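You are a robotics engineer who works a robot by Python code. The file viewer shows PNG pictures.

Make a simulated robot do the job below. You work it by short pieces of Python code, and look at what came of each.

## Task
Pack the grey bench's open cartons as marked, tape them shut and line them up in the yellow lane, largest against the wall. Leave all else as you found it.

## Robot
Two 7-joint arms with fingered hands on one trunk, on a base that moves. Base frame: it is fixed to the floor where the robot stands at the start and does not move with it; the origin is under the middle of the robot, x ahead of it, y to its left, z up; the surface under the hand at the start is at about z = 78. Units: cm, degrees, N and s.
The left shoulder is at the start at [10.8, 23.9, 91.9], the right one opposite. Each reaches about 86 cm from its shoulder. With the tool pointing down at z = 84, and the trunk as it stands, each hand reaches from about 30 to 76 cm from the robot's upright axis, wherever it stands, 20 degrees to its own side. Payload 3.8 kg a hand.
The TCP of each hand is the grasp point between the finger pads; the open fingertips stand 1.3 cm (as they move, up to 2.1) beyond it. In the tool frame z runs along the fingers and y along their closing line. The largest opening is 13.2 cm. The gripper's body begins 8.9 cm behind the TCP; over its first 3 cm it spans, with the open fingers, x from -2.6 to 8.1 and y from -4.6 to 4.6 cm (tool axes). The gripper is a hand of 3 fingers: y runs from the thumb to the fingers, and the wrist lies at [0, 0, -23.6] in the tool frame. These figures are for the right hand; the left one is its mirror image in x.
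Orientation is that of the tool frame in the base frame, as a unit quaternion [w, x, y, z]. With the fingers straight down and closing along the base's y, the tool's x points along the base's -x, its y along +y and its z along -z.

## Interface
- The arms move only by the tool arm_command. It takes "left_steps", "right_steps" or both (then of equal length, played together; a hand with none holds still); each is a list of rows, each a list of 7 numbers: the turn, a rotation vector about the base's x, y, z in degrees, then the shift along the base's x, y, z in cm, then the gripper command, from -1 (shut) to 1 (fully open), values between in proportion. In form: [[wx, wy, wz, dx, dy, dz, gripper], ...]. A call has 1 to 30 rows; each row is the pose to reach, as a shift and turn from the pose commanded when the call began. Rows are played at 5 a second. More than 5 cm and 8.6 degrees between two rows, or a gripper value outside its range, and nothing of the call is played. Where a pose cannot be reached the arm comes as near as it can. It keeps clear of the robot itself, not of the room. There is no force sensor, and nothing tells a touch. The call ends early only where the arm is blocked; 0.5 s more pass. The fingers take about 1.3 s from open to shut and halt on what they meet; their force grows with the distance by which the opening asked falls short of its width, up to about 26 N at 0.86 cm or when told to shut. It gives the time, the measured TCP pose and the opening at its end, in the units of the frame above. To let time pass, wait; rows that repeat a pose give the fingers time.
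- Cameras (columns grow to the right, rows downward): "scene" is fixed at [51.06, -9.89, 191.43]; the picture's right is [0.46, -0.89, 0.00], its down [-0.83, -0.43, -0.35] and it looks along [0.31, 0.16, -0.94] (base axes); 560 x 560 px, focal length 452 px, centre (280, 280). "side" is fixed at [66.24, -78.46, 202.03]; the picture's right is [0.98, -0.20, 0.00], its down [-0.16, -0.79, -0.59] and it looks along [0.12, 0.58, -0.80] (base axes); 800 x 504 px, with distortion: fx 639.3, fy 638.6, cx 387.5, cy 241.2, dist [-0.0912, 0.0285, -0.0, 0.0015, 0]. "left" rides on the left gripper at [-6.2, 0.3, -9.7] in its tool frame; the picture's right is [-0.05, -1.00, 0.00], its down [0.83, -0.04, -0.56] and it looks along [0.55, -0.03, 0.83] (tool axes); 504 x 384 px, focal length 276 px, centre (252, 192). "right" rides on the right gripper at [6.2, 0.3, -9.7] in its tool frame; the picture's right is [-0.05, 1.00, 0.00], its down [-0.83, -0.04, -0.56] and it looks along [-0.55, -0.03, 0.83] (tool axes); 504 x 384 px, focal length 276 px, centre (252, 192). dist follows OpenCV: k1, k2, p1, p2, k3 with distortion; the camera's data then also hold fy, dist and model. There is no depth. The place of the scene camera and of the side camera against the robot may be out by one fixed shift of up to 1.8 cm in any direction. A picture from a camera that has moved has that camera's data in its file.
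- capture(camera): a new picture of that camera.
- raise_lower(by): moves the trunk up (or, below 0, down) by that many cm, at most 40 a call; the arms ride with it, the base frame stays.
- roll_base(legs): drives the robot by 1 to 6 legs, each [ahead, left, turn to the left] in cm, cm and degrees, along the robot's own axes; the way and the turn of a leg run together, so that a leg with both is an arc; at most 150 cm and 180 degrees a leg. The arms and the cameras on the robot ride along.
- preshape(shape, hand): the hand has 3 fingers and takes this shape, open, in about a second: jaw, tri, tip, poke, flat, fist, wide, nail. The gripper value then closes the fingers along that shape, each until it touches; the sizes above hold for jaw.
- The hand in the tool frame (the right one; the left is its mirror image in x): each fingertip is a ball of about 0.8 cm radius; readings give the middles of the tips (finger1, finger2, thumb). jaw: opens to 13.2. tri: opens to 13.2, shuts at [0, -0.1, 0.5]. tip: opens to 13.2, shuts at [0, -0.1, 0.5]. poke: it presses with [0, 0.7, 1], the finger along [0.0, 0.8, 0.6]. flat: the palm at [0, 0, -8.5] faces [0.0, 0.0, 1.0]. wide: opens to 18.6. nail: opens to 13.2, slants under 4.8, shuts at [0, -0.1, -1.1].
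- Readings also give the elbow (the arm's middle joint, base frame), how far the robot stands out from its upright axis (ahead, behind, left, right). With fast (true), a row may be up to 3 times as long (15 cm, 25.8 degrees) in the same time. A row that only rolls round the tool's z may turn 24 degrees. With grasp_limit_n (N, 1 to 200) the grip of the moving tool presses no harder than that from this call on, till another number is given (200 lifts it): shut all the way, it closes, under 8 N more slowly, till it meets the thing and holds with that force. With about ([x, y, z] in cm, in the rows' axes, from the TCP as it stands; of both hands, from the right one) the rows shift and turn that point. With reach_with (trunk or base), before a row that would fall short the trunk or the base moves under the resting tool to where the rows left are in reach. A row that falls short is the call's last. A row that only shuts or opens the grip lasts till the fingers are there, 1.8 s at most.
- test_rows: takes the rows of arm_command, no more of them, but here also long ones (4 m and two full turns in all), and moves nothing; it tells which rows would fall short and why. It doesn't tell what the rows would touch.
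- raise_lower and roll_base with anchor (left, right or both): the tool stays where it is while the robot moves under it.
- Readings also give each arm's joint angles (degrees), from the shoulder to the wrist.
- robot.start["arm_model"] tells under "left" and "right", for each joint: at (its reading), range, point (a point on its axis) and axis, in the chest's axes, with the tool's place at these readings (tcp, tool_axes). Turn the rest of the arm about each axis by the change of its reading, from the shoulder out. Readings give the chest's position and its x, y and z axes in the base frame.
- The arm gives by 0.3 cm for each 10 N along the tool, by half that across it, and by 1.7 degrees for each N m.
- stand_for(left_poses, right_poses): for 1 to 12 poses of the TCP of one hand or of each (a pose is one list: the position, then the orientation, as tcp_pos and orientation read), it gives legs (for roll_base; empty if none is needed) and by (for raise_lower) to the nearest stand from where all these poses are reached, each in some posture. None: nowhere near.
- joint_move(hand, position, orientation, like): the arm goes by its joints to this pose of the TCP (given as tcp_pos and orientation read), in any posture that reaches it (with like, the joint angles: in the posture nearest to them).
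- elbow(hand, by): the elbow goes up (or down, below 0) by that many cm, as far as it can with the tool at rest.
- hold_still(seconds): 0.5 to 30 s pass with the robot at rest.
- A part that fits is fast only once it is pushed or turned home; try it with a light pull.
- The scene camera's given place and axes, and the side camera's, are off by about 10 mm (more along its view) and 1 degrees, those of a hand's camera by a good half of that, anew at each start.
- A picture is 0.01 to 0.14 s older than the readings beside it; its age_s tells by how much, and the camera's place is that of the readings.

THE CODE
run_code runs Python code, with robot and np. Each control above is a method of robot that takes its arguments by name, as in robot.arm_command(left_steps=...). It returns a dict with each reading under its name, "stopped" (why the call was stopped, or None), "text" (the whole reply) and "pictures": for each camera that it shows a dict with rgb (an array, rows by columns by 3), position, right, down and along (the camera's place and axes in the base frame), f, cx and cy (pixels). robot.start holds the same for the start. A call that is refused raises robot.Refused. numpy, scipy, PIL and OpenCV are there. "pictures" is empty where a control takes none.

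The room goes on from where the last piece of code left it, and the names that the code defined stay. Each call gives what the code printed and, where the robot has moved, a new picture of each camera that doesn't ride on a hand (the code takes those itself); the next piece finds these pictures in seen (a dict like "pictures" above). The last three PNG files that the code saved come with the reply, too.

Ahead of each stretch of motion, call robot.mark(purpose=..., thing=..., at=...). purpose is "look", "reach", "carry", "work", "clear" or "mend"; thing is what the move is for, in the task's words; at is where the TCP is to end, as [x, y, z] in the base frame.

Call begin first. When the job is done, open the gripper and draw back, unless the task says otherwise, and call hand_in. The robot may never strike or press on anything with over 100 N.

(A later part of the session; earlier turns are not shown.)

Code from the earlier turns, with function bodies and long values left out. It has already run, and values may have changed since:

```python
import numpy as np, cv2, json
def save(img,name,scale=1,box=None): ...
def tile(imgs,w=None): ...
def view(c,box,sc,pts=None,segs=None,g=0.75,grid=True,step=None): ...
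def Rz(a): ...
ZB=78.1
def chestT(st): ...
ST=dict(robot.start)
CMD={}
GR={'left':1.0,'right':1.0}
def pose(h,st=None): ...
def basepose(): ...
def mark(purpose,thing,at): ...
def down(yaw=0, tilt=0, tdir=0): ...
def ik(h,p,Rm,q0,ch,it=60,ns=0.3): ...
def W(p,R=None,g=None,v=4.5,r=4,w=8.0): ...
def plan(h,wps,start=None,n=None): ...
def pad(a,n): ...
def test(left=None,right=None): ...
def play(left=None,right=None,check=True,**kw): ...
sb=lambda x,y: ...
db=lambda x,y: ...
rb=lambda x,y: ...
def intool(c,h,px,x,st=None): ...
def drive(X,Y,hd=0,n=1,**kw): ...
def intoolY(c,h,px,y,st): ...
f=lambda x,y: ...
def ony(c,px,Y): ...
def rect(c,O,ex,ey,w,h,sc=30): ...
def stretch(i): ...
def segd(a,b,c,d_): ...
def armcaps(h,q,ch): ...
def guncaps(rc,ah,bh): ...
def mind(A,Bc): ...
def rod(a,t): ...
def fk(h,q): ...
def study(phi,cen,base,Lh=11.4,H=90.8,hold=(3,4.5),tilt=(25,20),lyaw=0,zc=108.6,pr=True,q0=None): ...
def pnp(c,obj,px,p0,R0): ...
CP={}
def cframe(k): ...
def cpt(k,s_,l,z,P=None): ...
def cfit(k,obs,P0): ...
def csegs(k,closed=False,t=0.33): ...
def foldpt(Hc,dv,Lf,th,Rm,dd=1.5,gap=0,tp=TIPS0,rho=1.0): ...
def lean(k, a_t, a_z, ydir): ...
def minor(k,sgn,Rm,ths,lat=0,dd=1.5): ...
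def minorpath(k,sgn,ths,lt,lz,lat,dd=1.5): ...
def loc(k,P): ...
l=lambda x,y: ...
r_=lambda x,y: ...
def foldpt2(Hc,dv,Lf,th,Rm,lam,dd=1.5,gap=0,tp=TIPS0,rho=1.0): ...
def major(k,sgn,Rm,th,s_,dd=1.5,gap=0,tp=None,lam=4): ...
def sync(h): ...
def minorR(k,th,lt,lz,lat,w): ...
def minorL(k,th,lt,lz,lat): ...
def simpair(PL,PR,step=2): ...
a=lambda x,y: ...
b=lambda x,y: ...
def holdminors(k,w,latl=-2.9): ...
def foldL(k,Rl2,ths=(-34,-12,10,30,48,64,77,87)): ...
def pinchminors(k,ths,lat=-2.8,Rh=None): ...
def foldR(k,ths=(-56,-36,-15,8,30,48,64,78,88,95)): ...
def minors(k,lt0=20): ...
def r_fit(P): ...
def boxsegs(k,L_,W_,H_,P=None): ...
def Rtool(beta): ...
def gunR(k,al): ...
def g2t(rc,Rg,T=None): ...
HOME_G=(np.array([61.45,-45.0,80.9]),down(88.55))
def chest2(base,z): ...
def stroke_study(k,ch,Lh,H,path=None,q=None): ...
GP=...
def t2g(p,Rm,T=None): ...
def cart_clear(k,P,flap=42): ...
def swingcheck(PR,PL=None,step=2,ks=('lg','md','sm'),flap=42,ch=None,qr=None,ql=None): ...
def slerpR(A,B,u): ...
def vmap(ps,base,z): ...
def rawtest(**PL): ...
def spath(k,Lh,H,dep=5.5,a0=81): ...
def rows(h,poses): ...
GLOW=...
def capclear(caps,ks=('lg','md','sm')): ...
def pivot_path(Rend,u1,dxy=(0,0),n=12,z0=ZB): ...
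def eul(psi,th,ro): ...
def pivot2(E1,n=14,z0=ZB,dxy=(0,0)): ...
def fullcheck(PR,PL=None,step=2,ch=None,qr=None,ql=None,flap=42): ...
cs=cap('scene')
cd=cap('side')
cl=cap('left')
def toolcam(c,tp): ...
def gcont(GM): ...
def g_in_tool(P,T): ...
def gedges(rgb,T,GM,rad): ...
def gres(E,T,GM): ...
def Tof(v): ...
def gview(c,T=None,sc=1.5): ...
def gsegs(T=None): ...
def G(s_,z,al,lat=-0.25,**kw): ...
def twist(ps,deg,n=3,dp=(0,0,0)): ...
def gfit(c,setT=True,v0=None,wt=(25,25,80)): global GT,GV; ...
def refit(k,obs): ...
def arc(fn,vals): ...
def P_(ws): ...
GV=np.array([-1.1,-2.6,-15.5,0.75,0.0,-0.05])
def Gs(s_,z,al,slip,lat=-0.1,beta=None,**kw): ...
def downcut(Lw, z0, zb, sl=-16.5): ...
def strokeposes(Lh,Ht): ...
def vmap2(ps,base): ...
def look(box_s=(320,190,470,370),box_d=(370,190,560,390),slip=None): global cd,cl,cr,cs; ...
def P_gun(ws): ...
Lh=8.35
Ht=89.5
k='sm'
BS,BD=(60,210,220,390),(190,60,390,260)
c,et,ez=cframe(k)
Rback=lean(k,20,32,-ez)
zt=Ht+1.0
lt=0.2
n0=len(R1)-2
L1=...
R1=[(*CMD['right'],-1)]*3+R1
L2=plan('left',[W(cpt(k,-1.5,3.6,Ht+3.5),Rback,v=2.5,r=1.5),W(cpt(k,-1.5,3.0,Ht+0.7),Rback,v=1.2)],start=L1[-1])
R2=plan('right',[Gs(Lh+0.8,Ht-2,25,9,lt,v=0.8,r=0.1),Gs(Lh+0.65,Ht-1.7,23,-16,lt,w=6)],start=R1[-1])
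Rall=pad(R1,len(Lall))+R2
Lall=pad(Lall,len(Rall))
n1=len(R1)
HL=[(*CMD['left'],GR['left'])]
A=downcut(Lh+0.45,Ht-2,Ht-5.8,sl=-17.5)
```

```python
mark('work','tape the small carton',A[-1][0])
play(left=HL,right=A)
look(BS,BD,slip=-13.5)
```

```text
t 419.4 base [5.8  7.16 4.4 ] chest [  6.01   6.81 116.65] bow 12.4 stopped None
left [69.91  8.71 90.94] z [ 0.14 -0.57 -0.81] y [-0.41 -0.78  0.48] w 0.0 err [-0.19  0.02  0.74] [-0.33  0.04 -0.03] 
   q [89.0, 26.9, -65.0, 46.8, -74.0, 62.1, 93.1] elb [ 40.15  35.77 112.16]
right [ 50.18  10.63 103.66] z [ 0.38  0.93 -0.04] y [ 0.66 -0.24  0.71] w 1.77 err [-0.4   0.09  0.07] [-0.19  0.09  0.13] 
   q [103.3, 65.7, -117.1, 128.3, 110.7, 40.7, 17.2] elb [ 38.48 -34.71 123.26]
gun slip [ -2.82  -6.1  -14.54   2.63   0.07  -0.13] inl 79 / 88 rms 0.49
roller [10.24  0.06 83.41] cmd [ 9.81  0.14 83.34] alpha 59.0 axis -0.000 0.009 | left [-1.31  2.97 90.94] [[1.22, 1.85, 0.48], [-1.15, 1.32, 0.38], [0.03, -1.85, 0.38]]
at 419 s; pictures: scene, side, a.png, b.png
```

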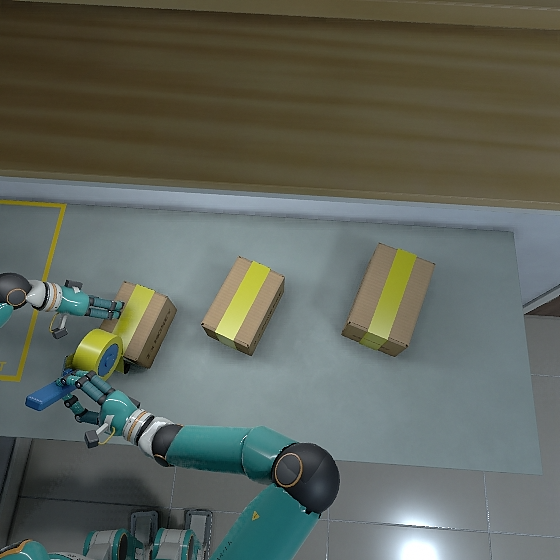

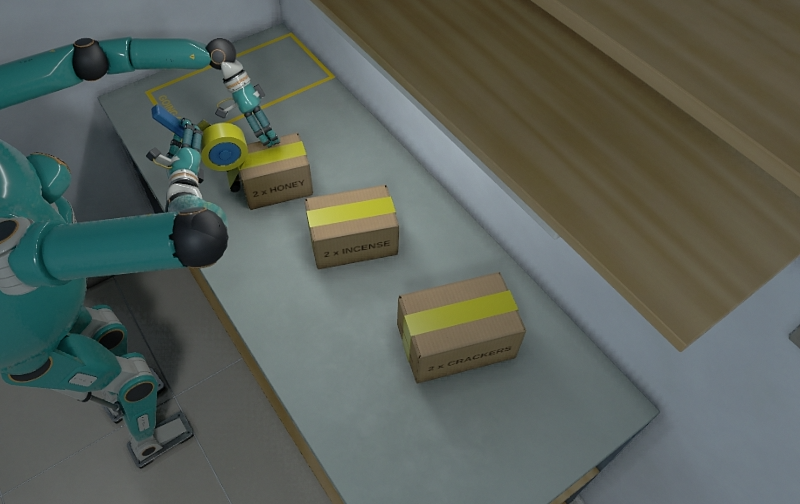

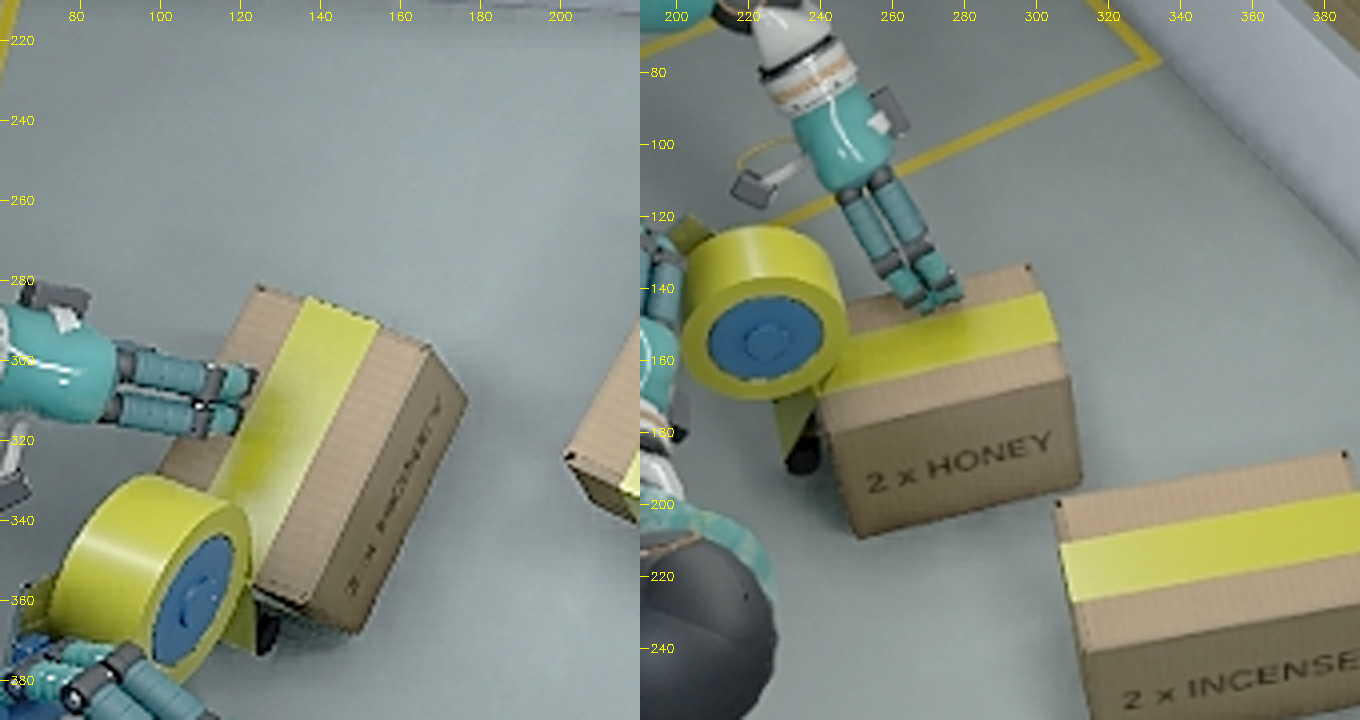

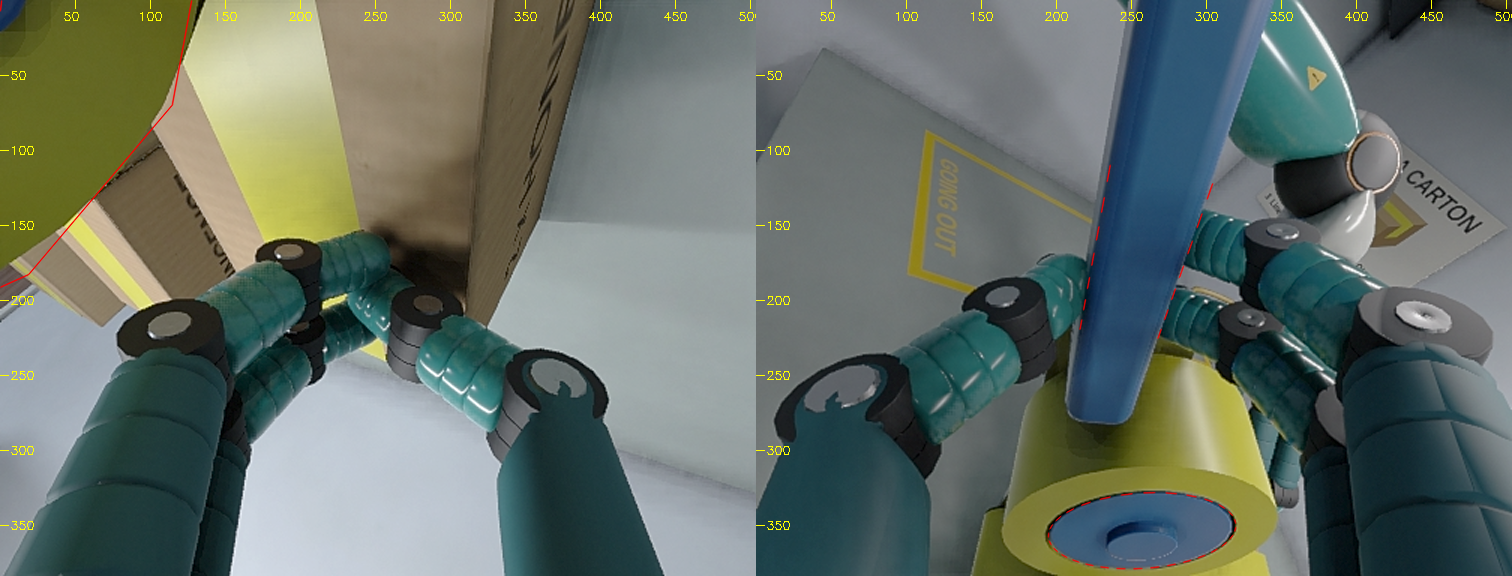

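```python
save(tile([view(cs,(105,340,155,385),12),view(cd,(215,150,265,200),11)]),'a.png')
rc,Rg=t2g(*pose('right'))
print({n:(np.round(v,2) if isinstance(v,np.ndarray) and v.size<20 else type(v)) for n,v in GP.items()} if isinstance(GP,dict) else GP)
print(GLOW)
```

```text
[[ 1.2   0.   -2.6 ]
 [ 1.2   0.    0.  ]
 [ 1.2   0.    2.7 ]
 [ 1.04  0.6  -2.6 ]
 [ 1.04  0.6   0.  ]
 [ 1.04  0.6   2.7 ]
 [ 0.6   1.04 -2.6 ]
 [ 0.6   1.04  0.  ]
 [ 0.6   1.04  2.7 ]
 [ 0.    1.2  -2.6 ]
 [ 0.    1.2   0.  ]
 [ 0.    1.2   2.7 ]
 [-0.6   1.04 -2.6 ]
 [-0.6   1.04  0.  ]
 [-0.6   1.04  2.7 ]
 [-1.04  0.6  -2.6 ]
 [-1.04  0.6   0.  ]
 [-1.04  0.6   2.7 ]
 [-1.2   0.   -2.6 ]
 [-1.2   0.    0.  ]
 [-1.2   0.    2.7 ]
 [-1.04 -0.6  -2.6 ]
 [-1.04 -0.6   0.  ]
 [-1.04 -0.6   2.7 ]
 [-0.6  -1.04 -2.6 ]
 [-0.6  -1.04  0.  ]
 [-0.6  -1.04  2.7 ]
 [-0.   -1.2  -2.6 ]
 [-0.   -1.2   0.  ]
 [-0.   -1.2   2.7 ]
 [ 0.6  -1.04 -2.6 ]
 [ 0.6  -1.04  0.  ]
 [ 0.6  -1.04  2.7 ]
 [ 1.04 -0.6  -2.6 ]
 [ 1.04 -0.6   0.  ]
 [ 1.04 -0.6   2.7 ]
 [15.95  5.9  -2.6 ]
 [15.95  5.9   0.  ]
 [15.95  5.9   2.7 ]
 [15.22  8.62 -2.6 ]
 [15.22  8.62  0.  ]
 [15.22  8.62  2.7 ]
 [13.23 10.62 -2.6 ]
 [13.23 10.62  0.  ]
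 [13.23 10.62  2.7 ]
 [10.5  11.35 -2.6 ]
 [10.5  11.35  0.  ]
 [10.5  11.35  2.7 ]
 [ 7.78 10.62 -2.6 ]
 [ 7.78 10.62  0.  ]
 [ 7.78 10.62  2.7 ]
 [ 5.78  8.62 -2.6 ]
 [ 5.78  8.62  0.  ]
 [ 5.78  8.62  2.7 ]
 [ 5.05  5.9  -2.6 ]
 [ 5.05  5.9   0.  ]
 [ 5.05  5.9   2.7 ]
 [ 5.78  3.17 -2.6 ]
 [ 5.78  3.17  0.  ]
 [ 5.78  3.17  2.7 ]
 [ 7.77  1.18 -2.6 ]
 [ 7.77  1.18  0.  ]
 [ 7.77  1.18  2.7 ]
 [10.5   0.45 -2.6 ]
 [10.5   0.45  0.  ]
 [10.5   0.45  2.7 ]
 [13.23  1.18 -2.6 ]
 [13.23  1.18  0.  ]
 [13.23  1.18  2.7 ]
 [15.22  3.17 -2.6 ]
 [15.22  3.17  0.  ]
 [15.22  3.17  2.7 ]
 [18.    2.3  -1.3 ]
 [18.    2.3   1.3 ]
 [18.    4.6  -1.3 ]
 [18.    4.6   1.3 ]
 [24.    2.3  -1.3 ]
 [24.    2.3   1.3 ]
 [24.    4.6  -1.3 ]
 [24.    4.6   1.3 ]
 [30.    2.3  -1.3 ]
 [30.    2.3   1.3 ]
 [30.    4.6  -1.3 ]
 [30.    4.6   1.3 ]
 [18.3   1.9   2.7 ]
 [18.3   7.5   2.7 ]
 [ 1.16  2.52  2.5 ]
 [ 1.16  2.52 -2.5 ]
 [ 5.    0.3   2.7 ]]
[[ 0.9   0.    2.8 ]
 [ 0.89  0.16  2.8 ]
 [ 0.85  0.31  2.8 ]
 [ 0.78  0.45  2.8 ]
 [ 0.69  0.58  2.8 ]
 [ 0.58  0.69  2.8 ]
 [ 0.45  0.78  2.8 ]
 [ 0.31  0.85  2.8 ]
 [ 0.16  0.89  2.8 ]
 [ 0.    0.9   2.8 ]
 [-0.16  0.89  2.8 ]
 [-0.31  0.85  2.8 ]
 [-0.45  0.78  2.8 ]
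 [-0.58  0.69  2.8 ]
 [-0.69  0.58  2.8 ]
 [-0.78  0.45  2.8 ]
 [-0.85  0.31  2.8 ]
 [-0.89  0.16  2.8 ]
 [-0.9   0.    2.8 ]
 [-0.89 -0.16  2.8 ]
 [-0.85 -0.31  2.8 ]
 [-0.78 -0.45  2.8 ]
 [-0.69 -0.58  2.8 ]
 [-0.58 -0.69  2.8 ]
 [-0.45 -0.78  2.8 ]
 [-0.31 -0.85  2.8 ]
 [-0.16 -0.89  2.8 ]
 [-0.   -0.9   2.8 ]
 [ 0.16 -0.89  2.8 ]
 [ 0.31 -0.85  2.8 ]
 [ 0.45 -0.78  2.8 ]
 [ 0.58 -0.69  2.8 ]
 [ 0.69 -0.58  2.8 ]
 [ 0.78 -0.45  2.8 ]
 [ 0.85 -0.31  2.8 ]
 [ 0.89 -0.16  2.8 ]
 [ 1.2   0.    2.45]
 [ 1.18  0.21  2.45]
 [ 1.13  0.41  2.45]
 [ 1.04  0.6   2.45]
 [ 0.92  0.77  2.45]
 [ 0.77  0.92  2.45]
 [ 0.6   1.04  2.45]
 [ 0.41  1.13  2.45]
 [ 0.21  1.18  2.45]
 [ 0.    1.2   2.45]
 [-0.21  1.18  2.45]
 [-0.41  1.13  2.45]
 [-0.6   1.04  2.45]
 [-0.77  0.92  2.45]
 [-0.92  0.77  2.45]
 [-1.04  0.6   2.45]
 [-1.13  0.41  2.45]
 [-1.18  0.21  2.45]
 [-1.2   0.    2.45]
 [-1.18 -0.21  2.45]
 [-1.13 -0.41  2.45]
 [-1.04 -0.6   2.45]
 [-0.92 -0.77  2.45]
 [-0.77 -0.92  2.45]
 [-0.6  -1.04  2.45]
 [-0.41 -1.13  2.45]
 [-0.21 -1.18  2.45]
 [-0.   -1.2   2.45]
 [ 0.21 -1.18  2.45]
 [ 0.41 -1.13  2.45]
 [ 0.6  -1.04  2.45]
 [ 0.77 -0.92  2.45]
 [ 0.92 -0.77  2.45]
 [ 1.04 -0.6   2.45]
 [ 1.13 -0.41  2.45]
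 [ 1.18 -0.21  2.45]
 [ 1.2   0.   -2.5 ]
 [ 1.18  0.21 -2.5 ]
 [ 1.13  0.41 -2.5 ]
 [ 1.04  0.6  -2.5 ]
 [ 0.92  0.77 -2.5 ]
 [ 0.77  0.92 -2.5 ]
 [ 0.6   1.04 -2.5 ]
 [ 0.41  1.13 -2.5 ]
 [ 0.21  1.18 -2.5 ]
 [ 0.    1.2  -2.5 ]
 [-0.21  1.18 -2.5 ]
 [-0.41  1.13 -2.5 ]
 [-0.6   1.04 -2.5 ]
 [-0.77  0.92 -2.5 ]
 [-0.92  0.77 -2.5 ]
 [-1.04  0.6  -2.5 ]
 [-1.13  0.41 -2.5 ]
 [-1.18  0.21 -2.5 ]
 [-1.2   0.   -2.5 ]
 [-1.18 -0.21 -2.5 ]
 [-1.13 -0.41 -2.5 ]
 [-1.04 -0.6  -2.5 ]
 [-0.92 -0.77 -2.5 ]
 [-0.77 -0.92 -2.5 ]
 [-0.6  -1.04 -2.5 ]
 [-0.41 -1.13 -2.5 ]
 [-0.21 -1.18 -2.5 ]
 [-0.   -1.2  -2.5 ]
 [ 0.21 -1.18 -2.5 ]
 [ 0.41 -1.13 -2.5 ]
 [ 0.6  -1.04 -2.5 ]
 [ 0.77 -0.92 -2.5 ]
 [ 0.92 -0.77 -2.5 ]
 [ 1.04 -0.6  -2.5 ]
 [ 1.13 -0.41 -2.5 ]
 [ 1.18 -0.21 -2.5 ]
 [18.3   1.9   2.8 ]
 [18.3   7.5   2.8 ]]
at 419 s; pictures: a.png
```

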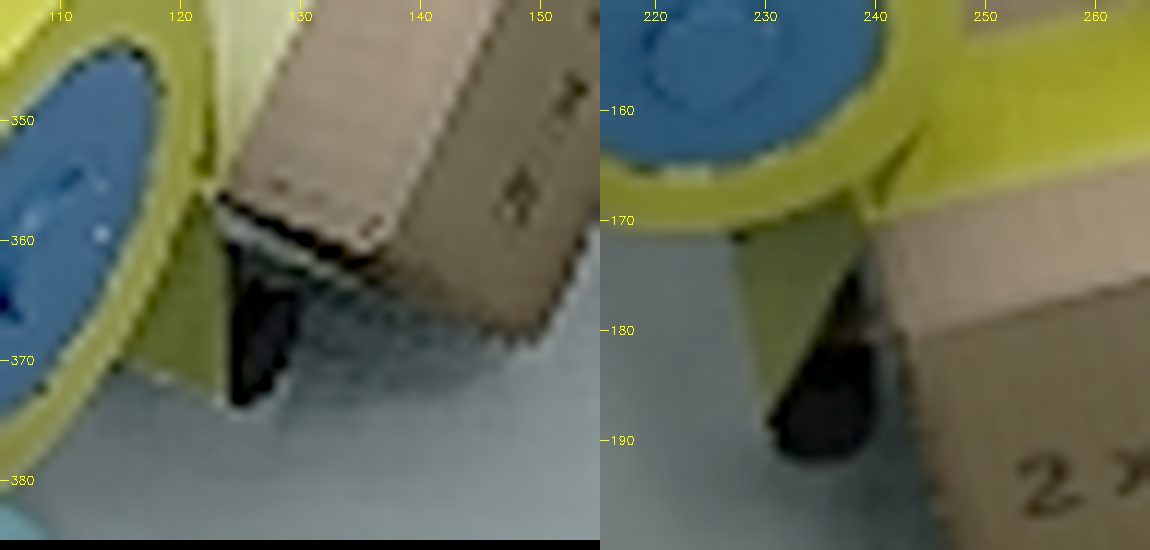

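```python
def putback(E1,n=16,dxy=(0,0),z0=ZB):
    out=[]
    for u in np.linspace(1,0,n+1):
        Rg=eul(*(np.array(E1)*u)); rc=HOME_G[0]+np.r_[dxy,0]*u; rc[2]=z0-(GLOW@Rg.T)[:,2].min()
        out.append((*g2t(rc,Rg),-1))
    return out
PB=putback((-85,58,66),10)
for p in PB:
    rc,Rg=t2g(*p[:2]); print(np.round(p[0],1),np.round(p[1][:,2],2),'gz %.2f'%Rg[2,2],'cart %.1f'%cart_clear('lg',rc+GP@Rg.T,0))
GL=(np.array([*CP['lg'][:2],87.0]),down(CP['lg'][2]))
for base in [(13,-52,5),(13,-52,-8),(13,-48,-12),(13,-45,-15),(13,-42,-20),(13,-38,-25),(13,-48,-25),(13,-35,-30)]:
  for z in (110,104):
    ch=chest2(base,z); q=np.array([81,57,-54,119,78,-98,-98.]); es=[]; qs=[]
    for p in PB[::-1]:
        q,e,el=ik('right',p[0],p[1],q,ch); es.append(e); qs.append(q)
    ql,el_,_=ik('left',*GL,[95,35,-79,88,-110,63,-10],ch)
    qs=np.array(qs)
    print(base,z,'maxe %.1f'%max(es),'q6 min %.0f'%qs[:,5].min(),np.round(qs[0]).astype(int),np.round(qs[-1]).astype(int),'| L e %.1f'%el_,np.round(ql).astype(int))
```

```text
[ 53.  -44.6  99.9] [-0.3   0.92 -0.27] gz -0.22 cart 4.2
[ 51.  -45.9  99.1] [-0.48  0.81 -0.35] gz -0.31 cart 5.2
[ 49.2 -47.8  98. ] [-0.6   0.66 -0.45] gz -0.42 cart 5.1
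[ 47.9 -50.1  96.7] [-0.67  0.5  -0.55] gz -0.53 cart 5.1
[ 47.3 -52.9  95.1] [-0.68  0.34 -0.65] gz -0.63 cart 5.2
[ 47.3 -55.8  93.3] [-0.64  0.19 -0.75] gz -0.73 cart 5.3
[ 48.1 -58.7  91.3] [-0.55  0.08 -0.83] gz -0.82 cart 5.6
[ 49.6 -61.3  89.1] [-0.43  0.02 -0.9 ] gz -0.90 cart 5.9
[ 51.7 -63.6  86.7] [-0.3  -0.   -0.95] gz -0.95 cart 6.2
[ 54.3 -65.3  84.2] [-0.17  0.03 -0.98] gz -0.99 cart 6.5
[ 57.3 -66.4  81.5] [-0.06  0.1  -0.99] gz -1.00 cart 5.2
(13, -52, 5) 110 maxe 0.0 q6 min -88 [  83   69  -61  118   87  -83 -121] [ 63  43 -25 113 113 -62   1] | L e 3.0 [119  -1 -80   8 -84  88 -81]
(13, -52, 5) 104 maxe 0.0 q6 min -91 [  94   75  -58  123   96  -88 -118] [ 73  45 -20 117 113 -64  12] | L e 1.8 [130   2 -79   8 -83  94 -80]
(13, -52, -8) 110 maxe 0.0 q6 min -93 [  94   52  -70  105   88  -84 -127] [ 74  28 -33 100 113 -68  -4] | L e 0.0 [114  29 -83  44 -82  86 -62]
(13, -52, -8) 104 maxe 0.0 q6 min -96 [ 106   57  -68  110   95  -88 -124] [ 84  30 -29 104 113 -68   6] | L e 0.0 [125  35 -84  52 -79  91 -58]
(13, -48, -12) 110 maxe 0.0 q6 min -96 [  95   52  -70  102   89  -85 -134] [ 75  29 -32  97 116 -73  -8] | L e 0.0 [114  29 -83  44 -82  86 -58]
(13, -48, -12) 104 maxe 0.0 q6 min -98 [ 106   57  -68  107   96  -88 -131] [ 84  30 -28 102 117 -73   2] | L e 0.0 [125  35 -84  51 -79  91 -54]
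(13, -45, -15) 110 maxe 0.0 q6 min -98 [  95   51  -70   99   89  -85 -140] [ 75  29 -32  95 119 -76 -11] | L e 0.0 [114  29 -83  43 -82  86 -57]
(13, -45, -15) 104 maxe 0.0 q6 min -100 [ 107   56  -68  104   96  -89 -136] [ 85  30 -28  99 119 -76  -1] | L e 0.0 [125  36 -84  50 -79  91 -52]
(13, -42, -20) 110 maxe 0.0 q6 min -101 [  97   48  -71   93   90  -85 -147] [ 78  26 -33  89 122 -81 -15] | L e 0.0 [113  33 -83  46 -82  86 -52]
(13, -42, -20) 104 maxe 0.0 q6 min -103 [ 108   53  -70   99   96  -89 -143] [ 87  28 -29  94 122 -81  -5] | L e 0.0 [124  40 -84  53 -79  91 -49]
(13, -38, -25) 110 maxe 0.0 q6 min -105 [  99   44  -72   86   91  -86 -155] [ 81  25 -35  82 125 -86 -20] | L e 0.0 [112  35 -83  45 -82  86 -50]
(13, -38, -25) 104 maxe 0.0 q6 min -107 [ 110   50  -70   92   96  -90 -151] [ 90  27 -30  87 126 -86 -10] | L e 0.0 [123  41 -84  53 -79  91 -46]
(13, -48, -25) 110 maxe 0.0 q6 min -102 [ 102   34  -74   87   90  -85 -143] [ 84  14 -38  81 118 -78 -16] | L e 0.0 [109  55 -83  70 -82  84 -46]
(13, -48, -25) 104 maxe 0.0 q6 min -104 [ 114   38  -73   92   96  -89 -139] [ 93  16 -35  86 118 -78  -6] | L e 0.0 [120  60 -83  75 -79  89 -44]
(13, -35, -30) 110 maxe 0.0 q6 min -109 [ 101   39  -73   78   91  -87 -163] [ 86  22 -37  74 128 -91 -25] | L e 0.0 [112  39 -83  47 -82  86 -47]
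(13, -35, -30) 104 maxe 0.0 q6 min -111 [ 111   45  -71   84   96  -91 -159] [ 94  24 -32  80 129 -90 -15] | L e 0.0 [123  45 -84  55 -79  91 -43]
at 419 s; pictures: none, as the robot has not moved
```

```python
HL=[(*CMD['left'],GR['left'])]
A=plan('right',[Gs(Lh+4.2,Ht-4,60,-13,0.1,v=1.5,w=4)])
print(len(A)); fullcheck(A,pad(HL,len(A)),2)
mark('clear','tape gun off the small carton',A[-1][0])
play(left=HL,right=A)
look(BS,BD,slip=-13)
save(tile([view(cs,(85,335,155,395),9),view(cd,(200,140,270,200),9)]),'c.png')
```

```text
4
0 [ 50.  11. 104.] rol [58.  9. 84.] tilt 91 gun-cart 0.0 top 112 arm 15.3 knuck L 1.4 cam roll T 19.0 cam e 0.0 0.0 [  98   67 -110  129  112   36   14]
2 [ 49.  11. 105.] rol [56. 10. 85.] tilt 90 gun-cart 0.6 top 113 arm 17.5 knuck L 1.8 cam roll T 17.4 fore e 0.0 0.0 [  98   69 -106  133  119   34    9]
3 [ 48.  11. 106.] rol [55. 10. 85.] tilt 90 gun-cart 0.9 top 114 arm 18.1 knuck L 1.9 cam roll T 16.9 fore e 0.0 0.0 [  97   69 -104  134  122   33    7]
t 421.2 base [5.8  7.16 4.4 ] chest [  5.9    6.83 116.52] bow 12.5 stopped None
left [69.91  8.72 90.94] z [ 0.14 -0.57 -0.81] y [-0.41 -0.78  0.48] w 0.0 err [-0.19  0.03  0.74] [-0.33  0.04 -0.03] 
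   q [89.0, 26.9, -65.0, 46.9, -74.0, 62.2, 93.1] elb [ 40.15  35.77 112.16]
right [ 48.2   11.47 105.87] z [ 0.38  0.93 -0.05] y [ 0.69 -0.24  0.68] w 1.77 err [-0.14  0.09 -0.02] [ 0.   -0.24 -0.04] 
   q [106.8, 66.6, -116.5, 133.6, 118.7, 40.2, 13.4] elb [ 38.37 -34.61 124.66]
gun slip [ -2.62  -7.09 -11.37   2.68   0.06  -0.14] inl 77 / 88 rms 0.52
roller [12.02  0.53 85.71] cmd [11.94  0.47 85.7 ] alpha 58.1 axis 0.008 0.016 | left [-1.31  2.98 90.94] [[1.13, 1.7, 0.5], [-1.21, 1.32, 0.53], [0.03, -1.85, 0.38]]
at 421 s; pictures: scene, side, a.png, b.png, c.png
```

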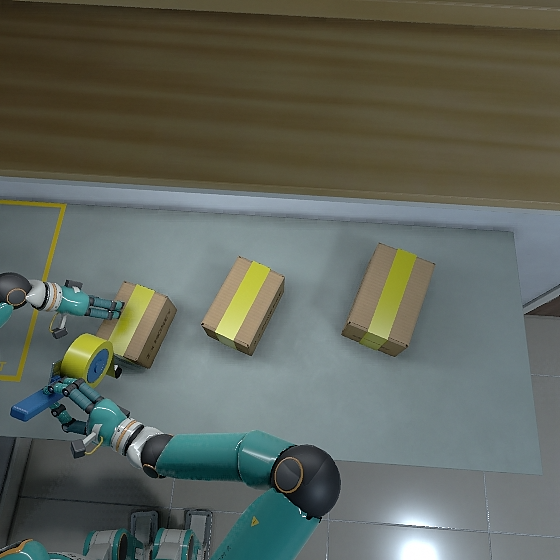

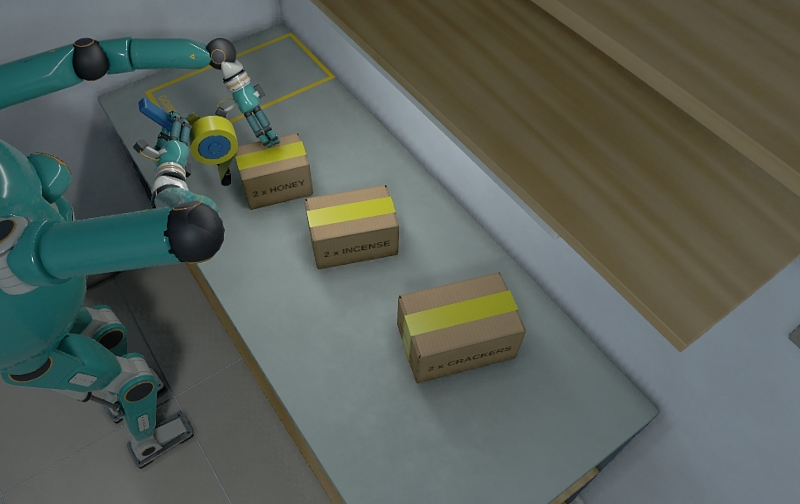

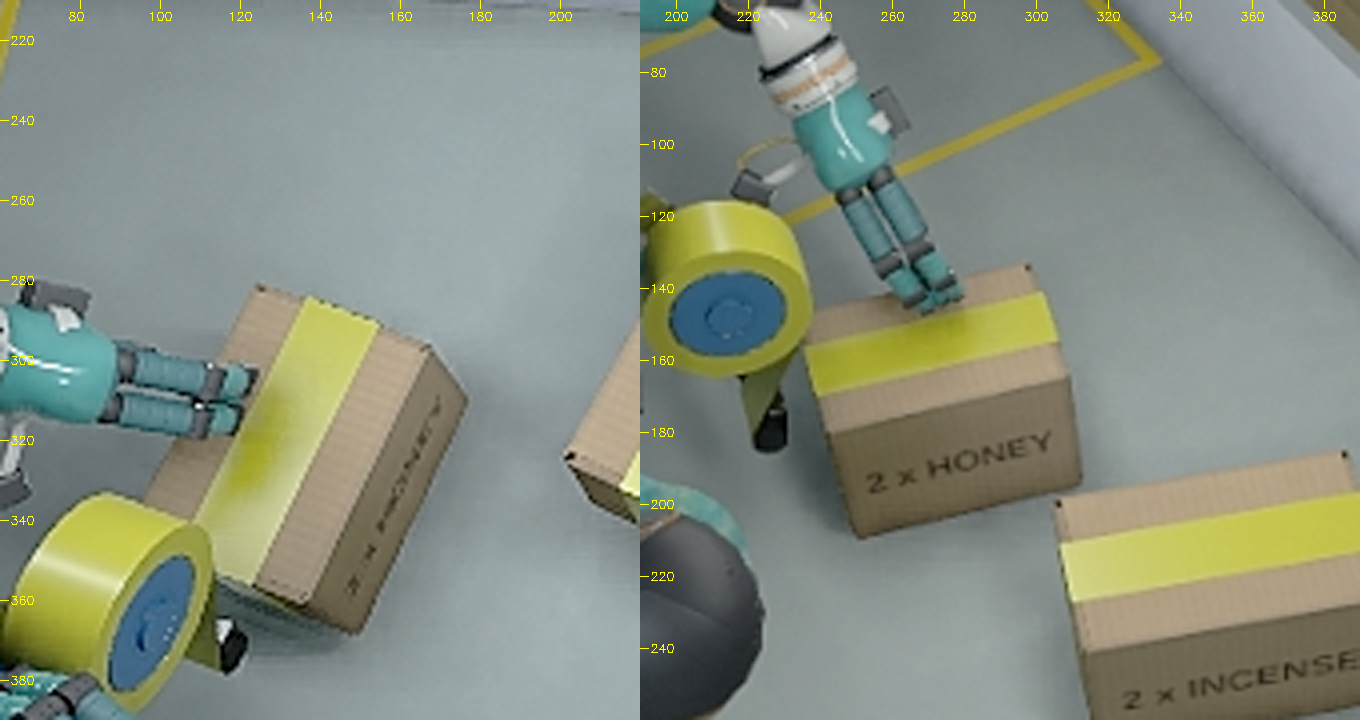

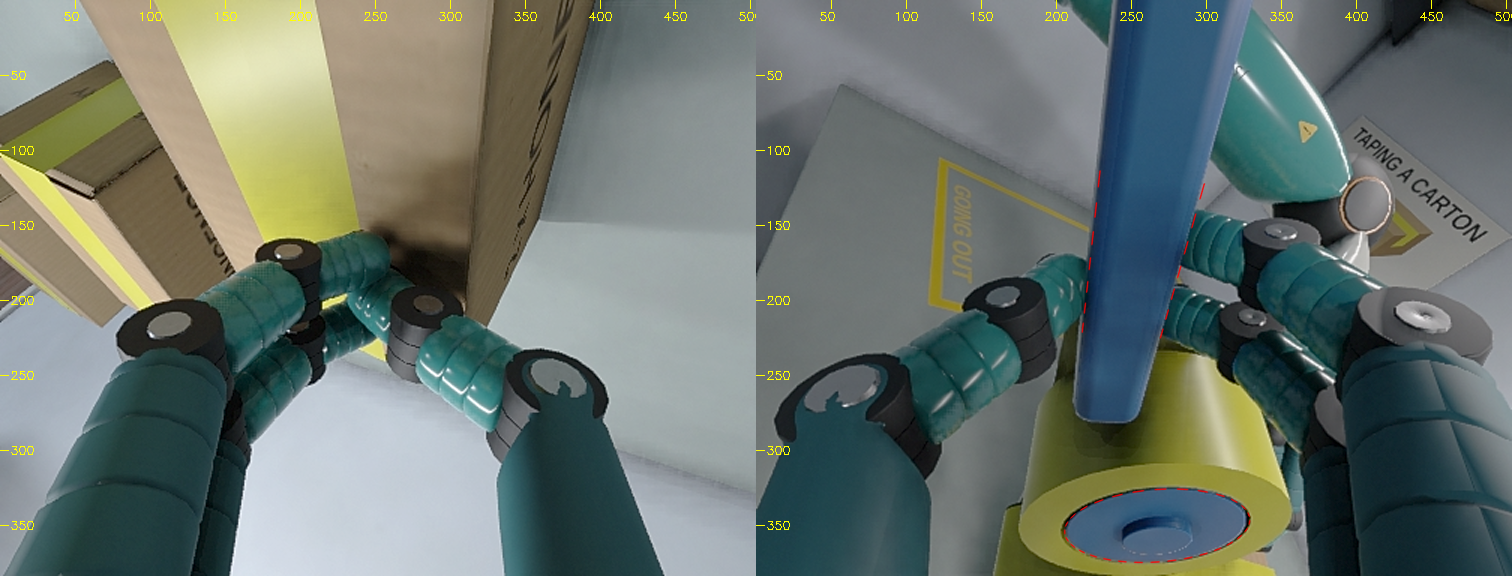

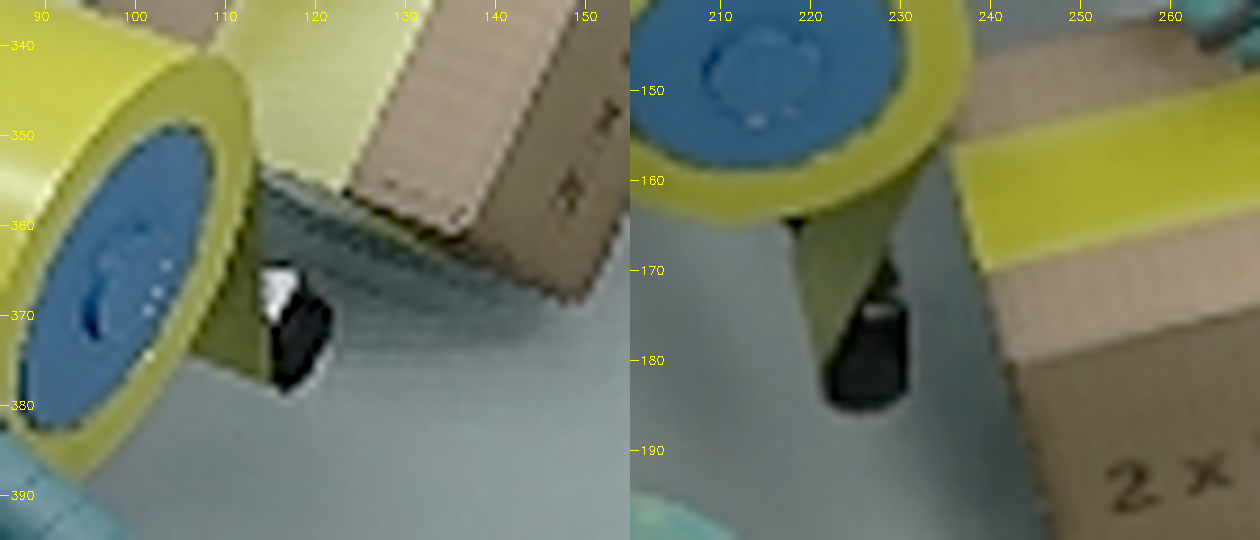

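```python
S1=(13,-42,-18); ZT=110
def Gw(rc,Rg,**kw): return W(*g2t(np.array(rc,float),Rg),-1,**kw)
up=plan('right',[Gs(Lh+4.6,93,62,-11.4,0.3,v=3,r=3),Gs(Lh+4.6,100,66,-11.4,0.3,v=3)])
# pose after driving and lowering (emulated)
def after(p,base,dz):
    b=basepose(); A_=Rz(base[2]-b[2]); return (np.array([base[0],base[1],dz])+A_@(p[0]-np.array([b[0],b[1],0])),A_@p[1],p[2])
st=after(up[-1],S1,-6.5); print('start roller',t2g(*st[:2])[0])
E1=(-85,58,66); PB=putback(E1,14)
dn=plan('right',[Gw((60.8,-46,88),eul(-95,61,76),v=3,r=5,w=5),W(PB[0][0],PB[0][1],v=2,w=5)],start=st)
full=dn+PB[1:]; print(len(up),len(dn),len(PB))
for zt_ in (110,105):
    print(zt_,test(right=up[-1:]+vmap(full,S1,zt_)))
ch=chest2(S1,110); q=ST['right_joint angles']
for p in ([st]+full)[::2]:
    q,e,el=ik('right',p[0],p[1],q,ch); rc,Rg=t2g(*p[:2]); print(np.round(p[0]),np.round(q).astype(int),'e %.1f'%e,np.round(el),'cart %.1f'%min(cart_clear(k_,rc+GP@Rg.T,0) for k_ in CP),capclear(armcaps('right',q,ch)))
```

```text
start roller [ 60.06 -58.19  93.5 ]
7 15 15
110 (True, 'every row is in reach')
105 (True, 'every row is in reach')
[ 55. -55. 115.] [ 146   84 -115  140  143   20   21] e 0.0 [ 21. -94. 126.] cart 3.8 (np.float64(25.0), 'knuck')
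[ 55. -54. 114.] [ 134   83 -103  136  125   12   34] e 0.0 [ 23. -95. 124.] cart 4.0 (np.float64(24.3), 'knuck')
[ 55. -51. 112.] [ 91  73 -52 130 104 -14  45] e 0.0 [ 27. -96. 111.] cart 4.6 (np.float64(23.4), 'knuck')
[ 54. -49. 111.] [ 80  60 -37 123 113 -31  28] e 0.0 [ 30. -94. 104.] cart 5.0 (np.float64(21.0), 'fore')
[ 54. -47. 109.] [ 76  46 -30 115 115 -49  18] e 0.0 [ 33. -89.  98.] cart 5.1 (np.float64(15.7), 'fore')
[ 54. -45. 107.] [ 75  36 -27 108 115 -63  11] e 0.0 [ 35. -85.  95.] cart 5.5 (np.float64(12.6), 'fore')
[ 53. -45. 105.] [ 74  30 -25 101 115 -73   4] e 0.0 [ 36. -82.  94.] cart 4.7 (np.float64(11.0), 'fore')
[ 53. -45. 101.] [ 75  26 -27  94 117 -81  -5] e 0.0 [ 37. -81.  93.] cart 4.1 (np.float64(10.5), 'fore')
[ 51. -45.  99.] [ 80  27 -33  88 122 -89 -17] e 0.0 [ 39. -80.  96.] cart 5.2 (np.float64(11.9), 'wrist')
[ 49. -48.  98.] [ 90  32 -47  83 131 -98 -37] e 0.0 [ 41. -81. 101.] cart 5.1 (np.float64(12.2), 'palm')
[ 47. -52.  96.] [ 102   36  -64   83  135 -101  -59] e 0.0 [ 42. -82. 108.] cart 5.2 (np.float64(11.7), 'palm')
[ 47. -56.  93.] [ 112   40  -78   87  133 -100  -81] e 0.0 [ 42. -82. 113.] cart 5.3 (np.float64(11.0), 'palm')
[ 49. -60.  90.] [ 116   44  -86   92  124  -95 -100] e 0.0 [ 41. -83. 116.] cart 5.7 (np.float64(10.0), 'palm')
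[ 51. -63.  87.] [ 115   49  -88   97  113  -88 -117] e 0.0 [ 39. -86. 115.] cart 6.2 (np.float64(8.8), 'knuck')
[ 55. -66.  83.] [ 108   52  -85   98  101  -81 -134] e 0.0 [ 38. -88. 113.] cart 6.1 (np.float64(7.7), 'knuck')
at 421 s; pictures: scene, side
```

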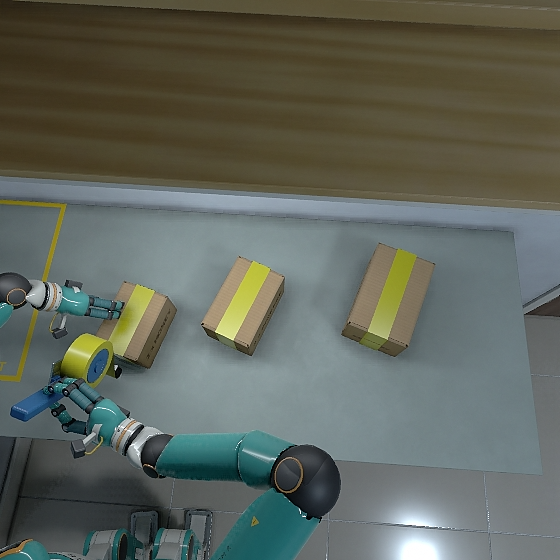

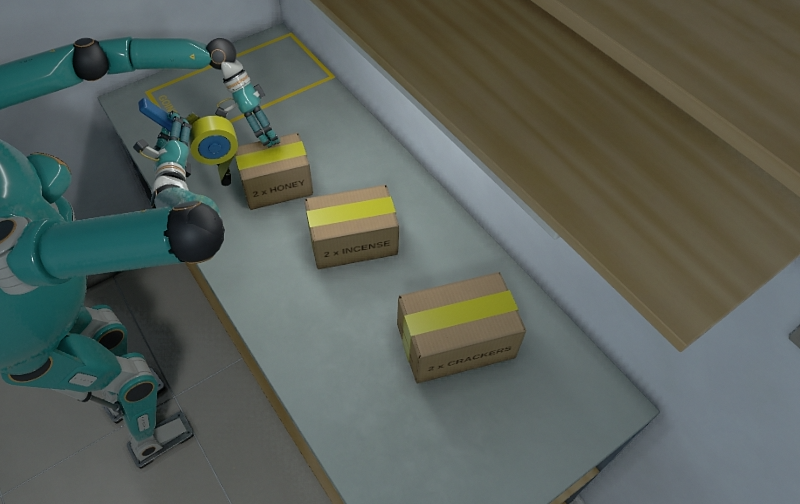

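```python
S1=(13,-44,-15)
up=plan('right',[Gs(Lh+4.6,90,61,-11.4,0.3,v=2.5,r=3),Gs(Lh+4.6,94.5,66,-11.4,0.3,v=2.5,w=3)])
st=after(up[-1],S1,0); print('start roller',t2g(*st[:2])[0])
dn=plan('right',[Gw((60.8,-46,88),eul(-95,61,76),v=3,r=5,w=5),W(PB[0][0],PB[0][1],v=2,w=5)],start=st)
full=dn+PB[1:]; print(len(up),len(dn),len(PB))
print(test(right=up[-1:]+vmap2(full,S1)))
ch=chest2(S1,116.4); q=ST['right_joint angles']
for p in ([st]+full)[::3]+[full[-1]]:
    q,e,el=ik('right',p[0],p[1],q,ch); rc,Rg=t2g(*p[:2]); print(np.round(p[0]),np.round(q).astype(int),'e %.1f'%e,np.round(el),'cart %.1f'%min(cart_clear(k_,rc+GP@Rg.T,0) for k_ in CP),capclear(armcaps('right',q,ch)))
# left: lift off to the left-front, beginning to roll
Lw=np.array([61,26,100.]); 
LL=plan('left',[W(cpt(k,-1.5,6,Ht+5),v=3,r=3),W(Lw,down(120,12,-40),v=4)])
print(len(LL)); fullcheck([(*CMD['right'],-1)]*2+up,LL,2); print(test(left=LL,right=[(*CMD['right'],-1)]*2+up))
print('left after',after(LL[-1],S1,0)[0])
```

```text
start roller [ 60.84 -57.7   94.5 ]
5 14 15
(True, 'every row is in reach')
[ 56. -55. 116.] [ 120   77 -109  135  130   24   25] e 0.0 [ 25. -95. 130.] cart 4.1 (np.float64(25.4), 'knuck')
[ 55. -52. 114.] [ 98  73 -85 128  87   8  58] e 0.0 [ 27. -96. 123.] cart 4.3 (np.float64(24.0), 'knuck')
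[ 54. -48. 111.] [ 111   65 -103  118   47   24   96] e 0.0 [ 31. -92. 127.] cart 5.0 (np.float64(22.0), 'knuck')
[ 54. -46. 108.] [ 111   54 -106  105   28   38  108] e 0.0 [ 36. -88. 126.] cart 5.4 (np.float64(17.1), 'knuck')
[ 53. -45. 103.] [ 107   46 -105   93   15   50  113] e 0.0 [ 38. -86. 122.] cart 4.1 (np.float64(13.5), 'knuck')
[ 51. -45.  99.] [ 105   39 -102   81    1   65  114] e 0.0 [ 40. -82. 120.] cart 5.2 (np.float64(11.9), 'wrist')
[ 48. -50.  97.] [ 106   34 -100   75  -19   83  102] e 0.0 [ 42. -80. 121.] cart 5.1 (np.float64(12.0), 'palm')
[ 47. -56.  93.] [ 109   34 -100   80  -38   87   84] e 0.0 [ 42. -80. 122.] cart 5.3 (np.float64(11.0), 'palm')
[ 50. -62.  89.] [ 107   39 -100   88  -59   81   66] e 0.0 [ 40. -82. 122.] cart 5.9 (np.float64(9.4), 'palm')
[ 55. -66.  83.] [ 99  45 -96  90 -78  70  44] e 0.0 [ 38. -86. 118.] cart 6.1 (np.float64(7.7), 'knuck')
[ 57. -66.  82.] [ 93  46 -92  88 -83  66  34] e 0.0 [ 38. -87. 116.] cart 5.2 (np.float64(6.0), 'knuck')
9
0 [ 48.  11. 106.] rol [56. 10. 86.] tilt 91 gun-cart 1.4 top 114 arm 18.1 knuck L 2.4 cam roll T 17.0 fore e 0.0 0.0 [ 102   68 -111  134  120   37   11]
2 [ 48.  11. 107.] rol [56. 10. 87.] tilt 91 gun-cart 1.8 top 115 arm 19.1 knuck L 4.0 knuck roll T 16.7 fore e 0.0 0.0 [ 102   70 -107  135  124   34    9]
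4 [ 49.  11. 112.] rol [56. 10. 91.] tilt 90 gun-cart 3.1 top 120 arm 22.6 knuck L 2.7 knuck roll T 16.8 fore e 0.0 0.0 [ 110   74 -106  136  131   29   13]
6 [ 50.  11. 116.] rol [55. 10. 95.] tilt 90 gun-cart 3.7 top 124 arm 25.2 knuck L 4.5 knuck roll T 18.4 fore e 0.0 0.0 [ 115   76 -105  134  132   23   22]
8 [ 50.  11. 116.] rol [55. 10. 95.] tilt 90 gun-cart 3.7 top 124 arm 25.2 knuck L 7.1 knuck roll T 18.4 fore e 0.0 0.0 [ 117   76 -106  134  131   23   23]
(True, 'every row is in reach')
left after [ 71.32 -44.57 100.  ]
at 421 s; pictures: scene, side
```

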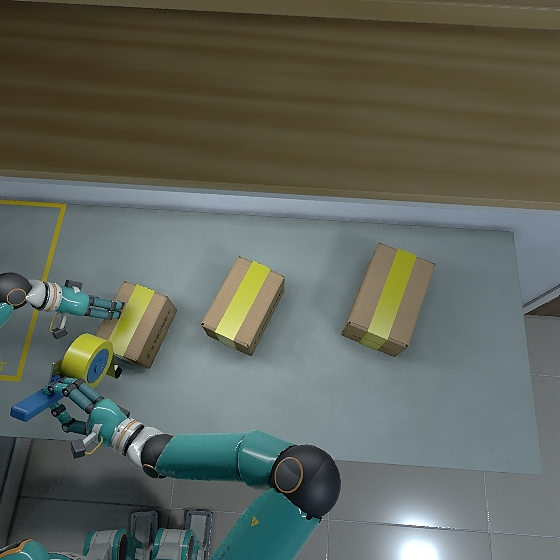

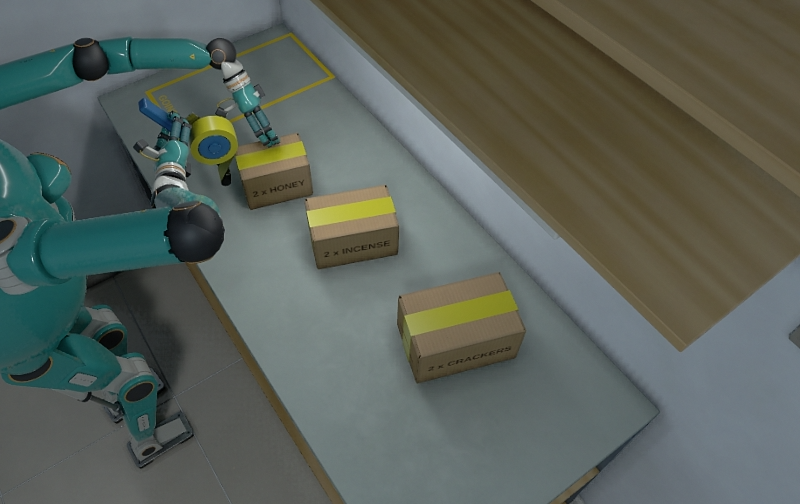

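```python
Lw=np.array([51,38,100.])
LL=plan('left',[W(cpt(k,-1.5,7,Ht+4.5),v=3,r=3),W(Lw,down(85,10,-60),v=4,w=8.3)])
RR=[(*CMD['right'],-1)]*2+up
print(len(LL)); qr,ql=fullcheck(RR,LL,3); print(np.round(ql), ik('left',*LL[-1][:2],ql,chestT(ST))[2]); print('left after',after(LL[-1],S1,0)[0])
mark('clear','small carton, now taped',Lw)
play(left=LL,right=RR)
look(BS,BD)
save(tile([view(cd,(190,70,280,170),7),view(cl,(0,0,504,384),1.8)]),'c.png')
```

```text
13
0 [ 48.  11. 106.] rol [56. 10. 86.] tilt 91 gun-cart 1.4 top 114 arm 18.1 knuck L 2.6 cam roll T 17.0 fore e 0.0 0.0 [ 102   68 -111  134  120   37   11]
3 [ 48.  12. 110.] rol [56. 10. 89.] tilt 90 gun-cart 3.0 top 117 arm 20.9 knuck L 3.8 knuck roll T 16.4 fore e 0.0 0.0 [ 107   71 -108  136  128   32   11]
6 [ 50.  11. 116.] rol [55. 10. 95.] tilt 90 gun-cart 3.7 top 124 arm 25.2 knuck L 7.2 knuck roll T 18.4 fore e 0.0 0.0 [ 116   76 -105  134  132   23   22]
9 [ 50.  11. 116.] rol [55. 10. 95.] tilt 90 gun-cart 3.7 top 124 arm 25.2 knuck L 14.8 knuck roll T 18.4 fore e 0.0 0.0 [ 117   76 -107  134  131   23   24]
12 [ 50.  11. 116.] rol [55. 10. 95.] tilt 90 gun-cart 3.7 top 124 arm 25.2 knuck L 20.7 knuck roll T 18.4 fore e 0.0 0.0 [ 117   76 -107  134  130   24   24]
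[ 88.  81. -66. 105. -77.  81.  35.] [ 24.25  58.41 123.34]
left after [ 65.87 -29.93 100.  ]
t 424.8 base [5.8  7.16 4.4 ] chest [  6.04   6.88 116.56] bow 12.5 stopped None
left [ 50.94  38.02 100.11] z [ 0.08 -0.15 -0.99] y [-0.99  0.08 -0.1 ] w 0.0 err [-0.06  0.02  0.11] [ 0.07  0.14 -0.03] 
   q [83.5, 80.5, -60.1, 105.7, -79.0, 83.9, 35.7] elb [ 24.15  58.89 121.25]
right [ 49.96  11.26 115.64] z [ 0.37  0.93 -0.08] y [ 0.77 -0.26  0.58] w 1.76 err [-0.11  0.18  0.02] [ 0.   -0.1   0.16] 
   q [119.7, 75.5, -110.1, 134.6, 129.4, 25.1, 25.4] elb [ 34.23 -36.83 130.38]
gun slip [ -2.86  -7.38 -11.02   2.69   0.06  -0.15] inl 79 / 88 rms 0.48
roller [12.94  0.55 94.55] cmd [12.82  0.39 94.52] alpha 65.5 axis 0.009 0.002 | left [ 25.1   25.8  100.11] [[1.13, 1.7, 0.5], [-1.21, 1.32, 0.53], [0.03, -1.85, 0.38]]
at 425 s; pictures: scene, side, a.png, b.png, c.png
```

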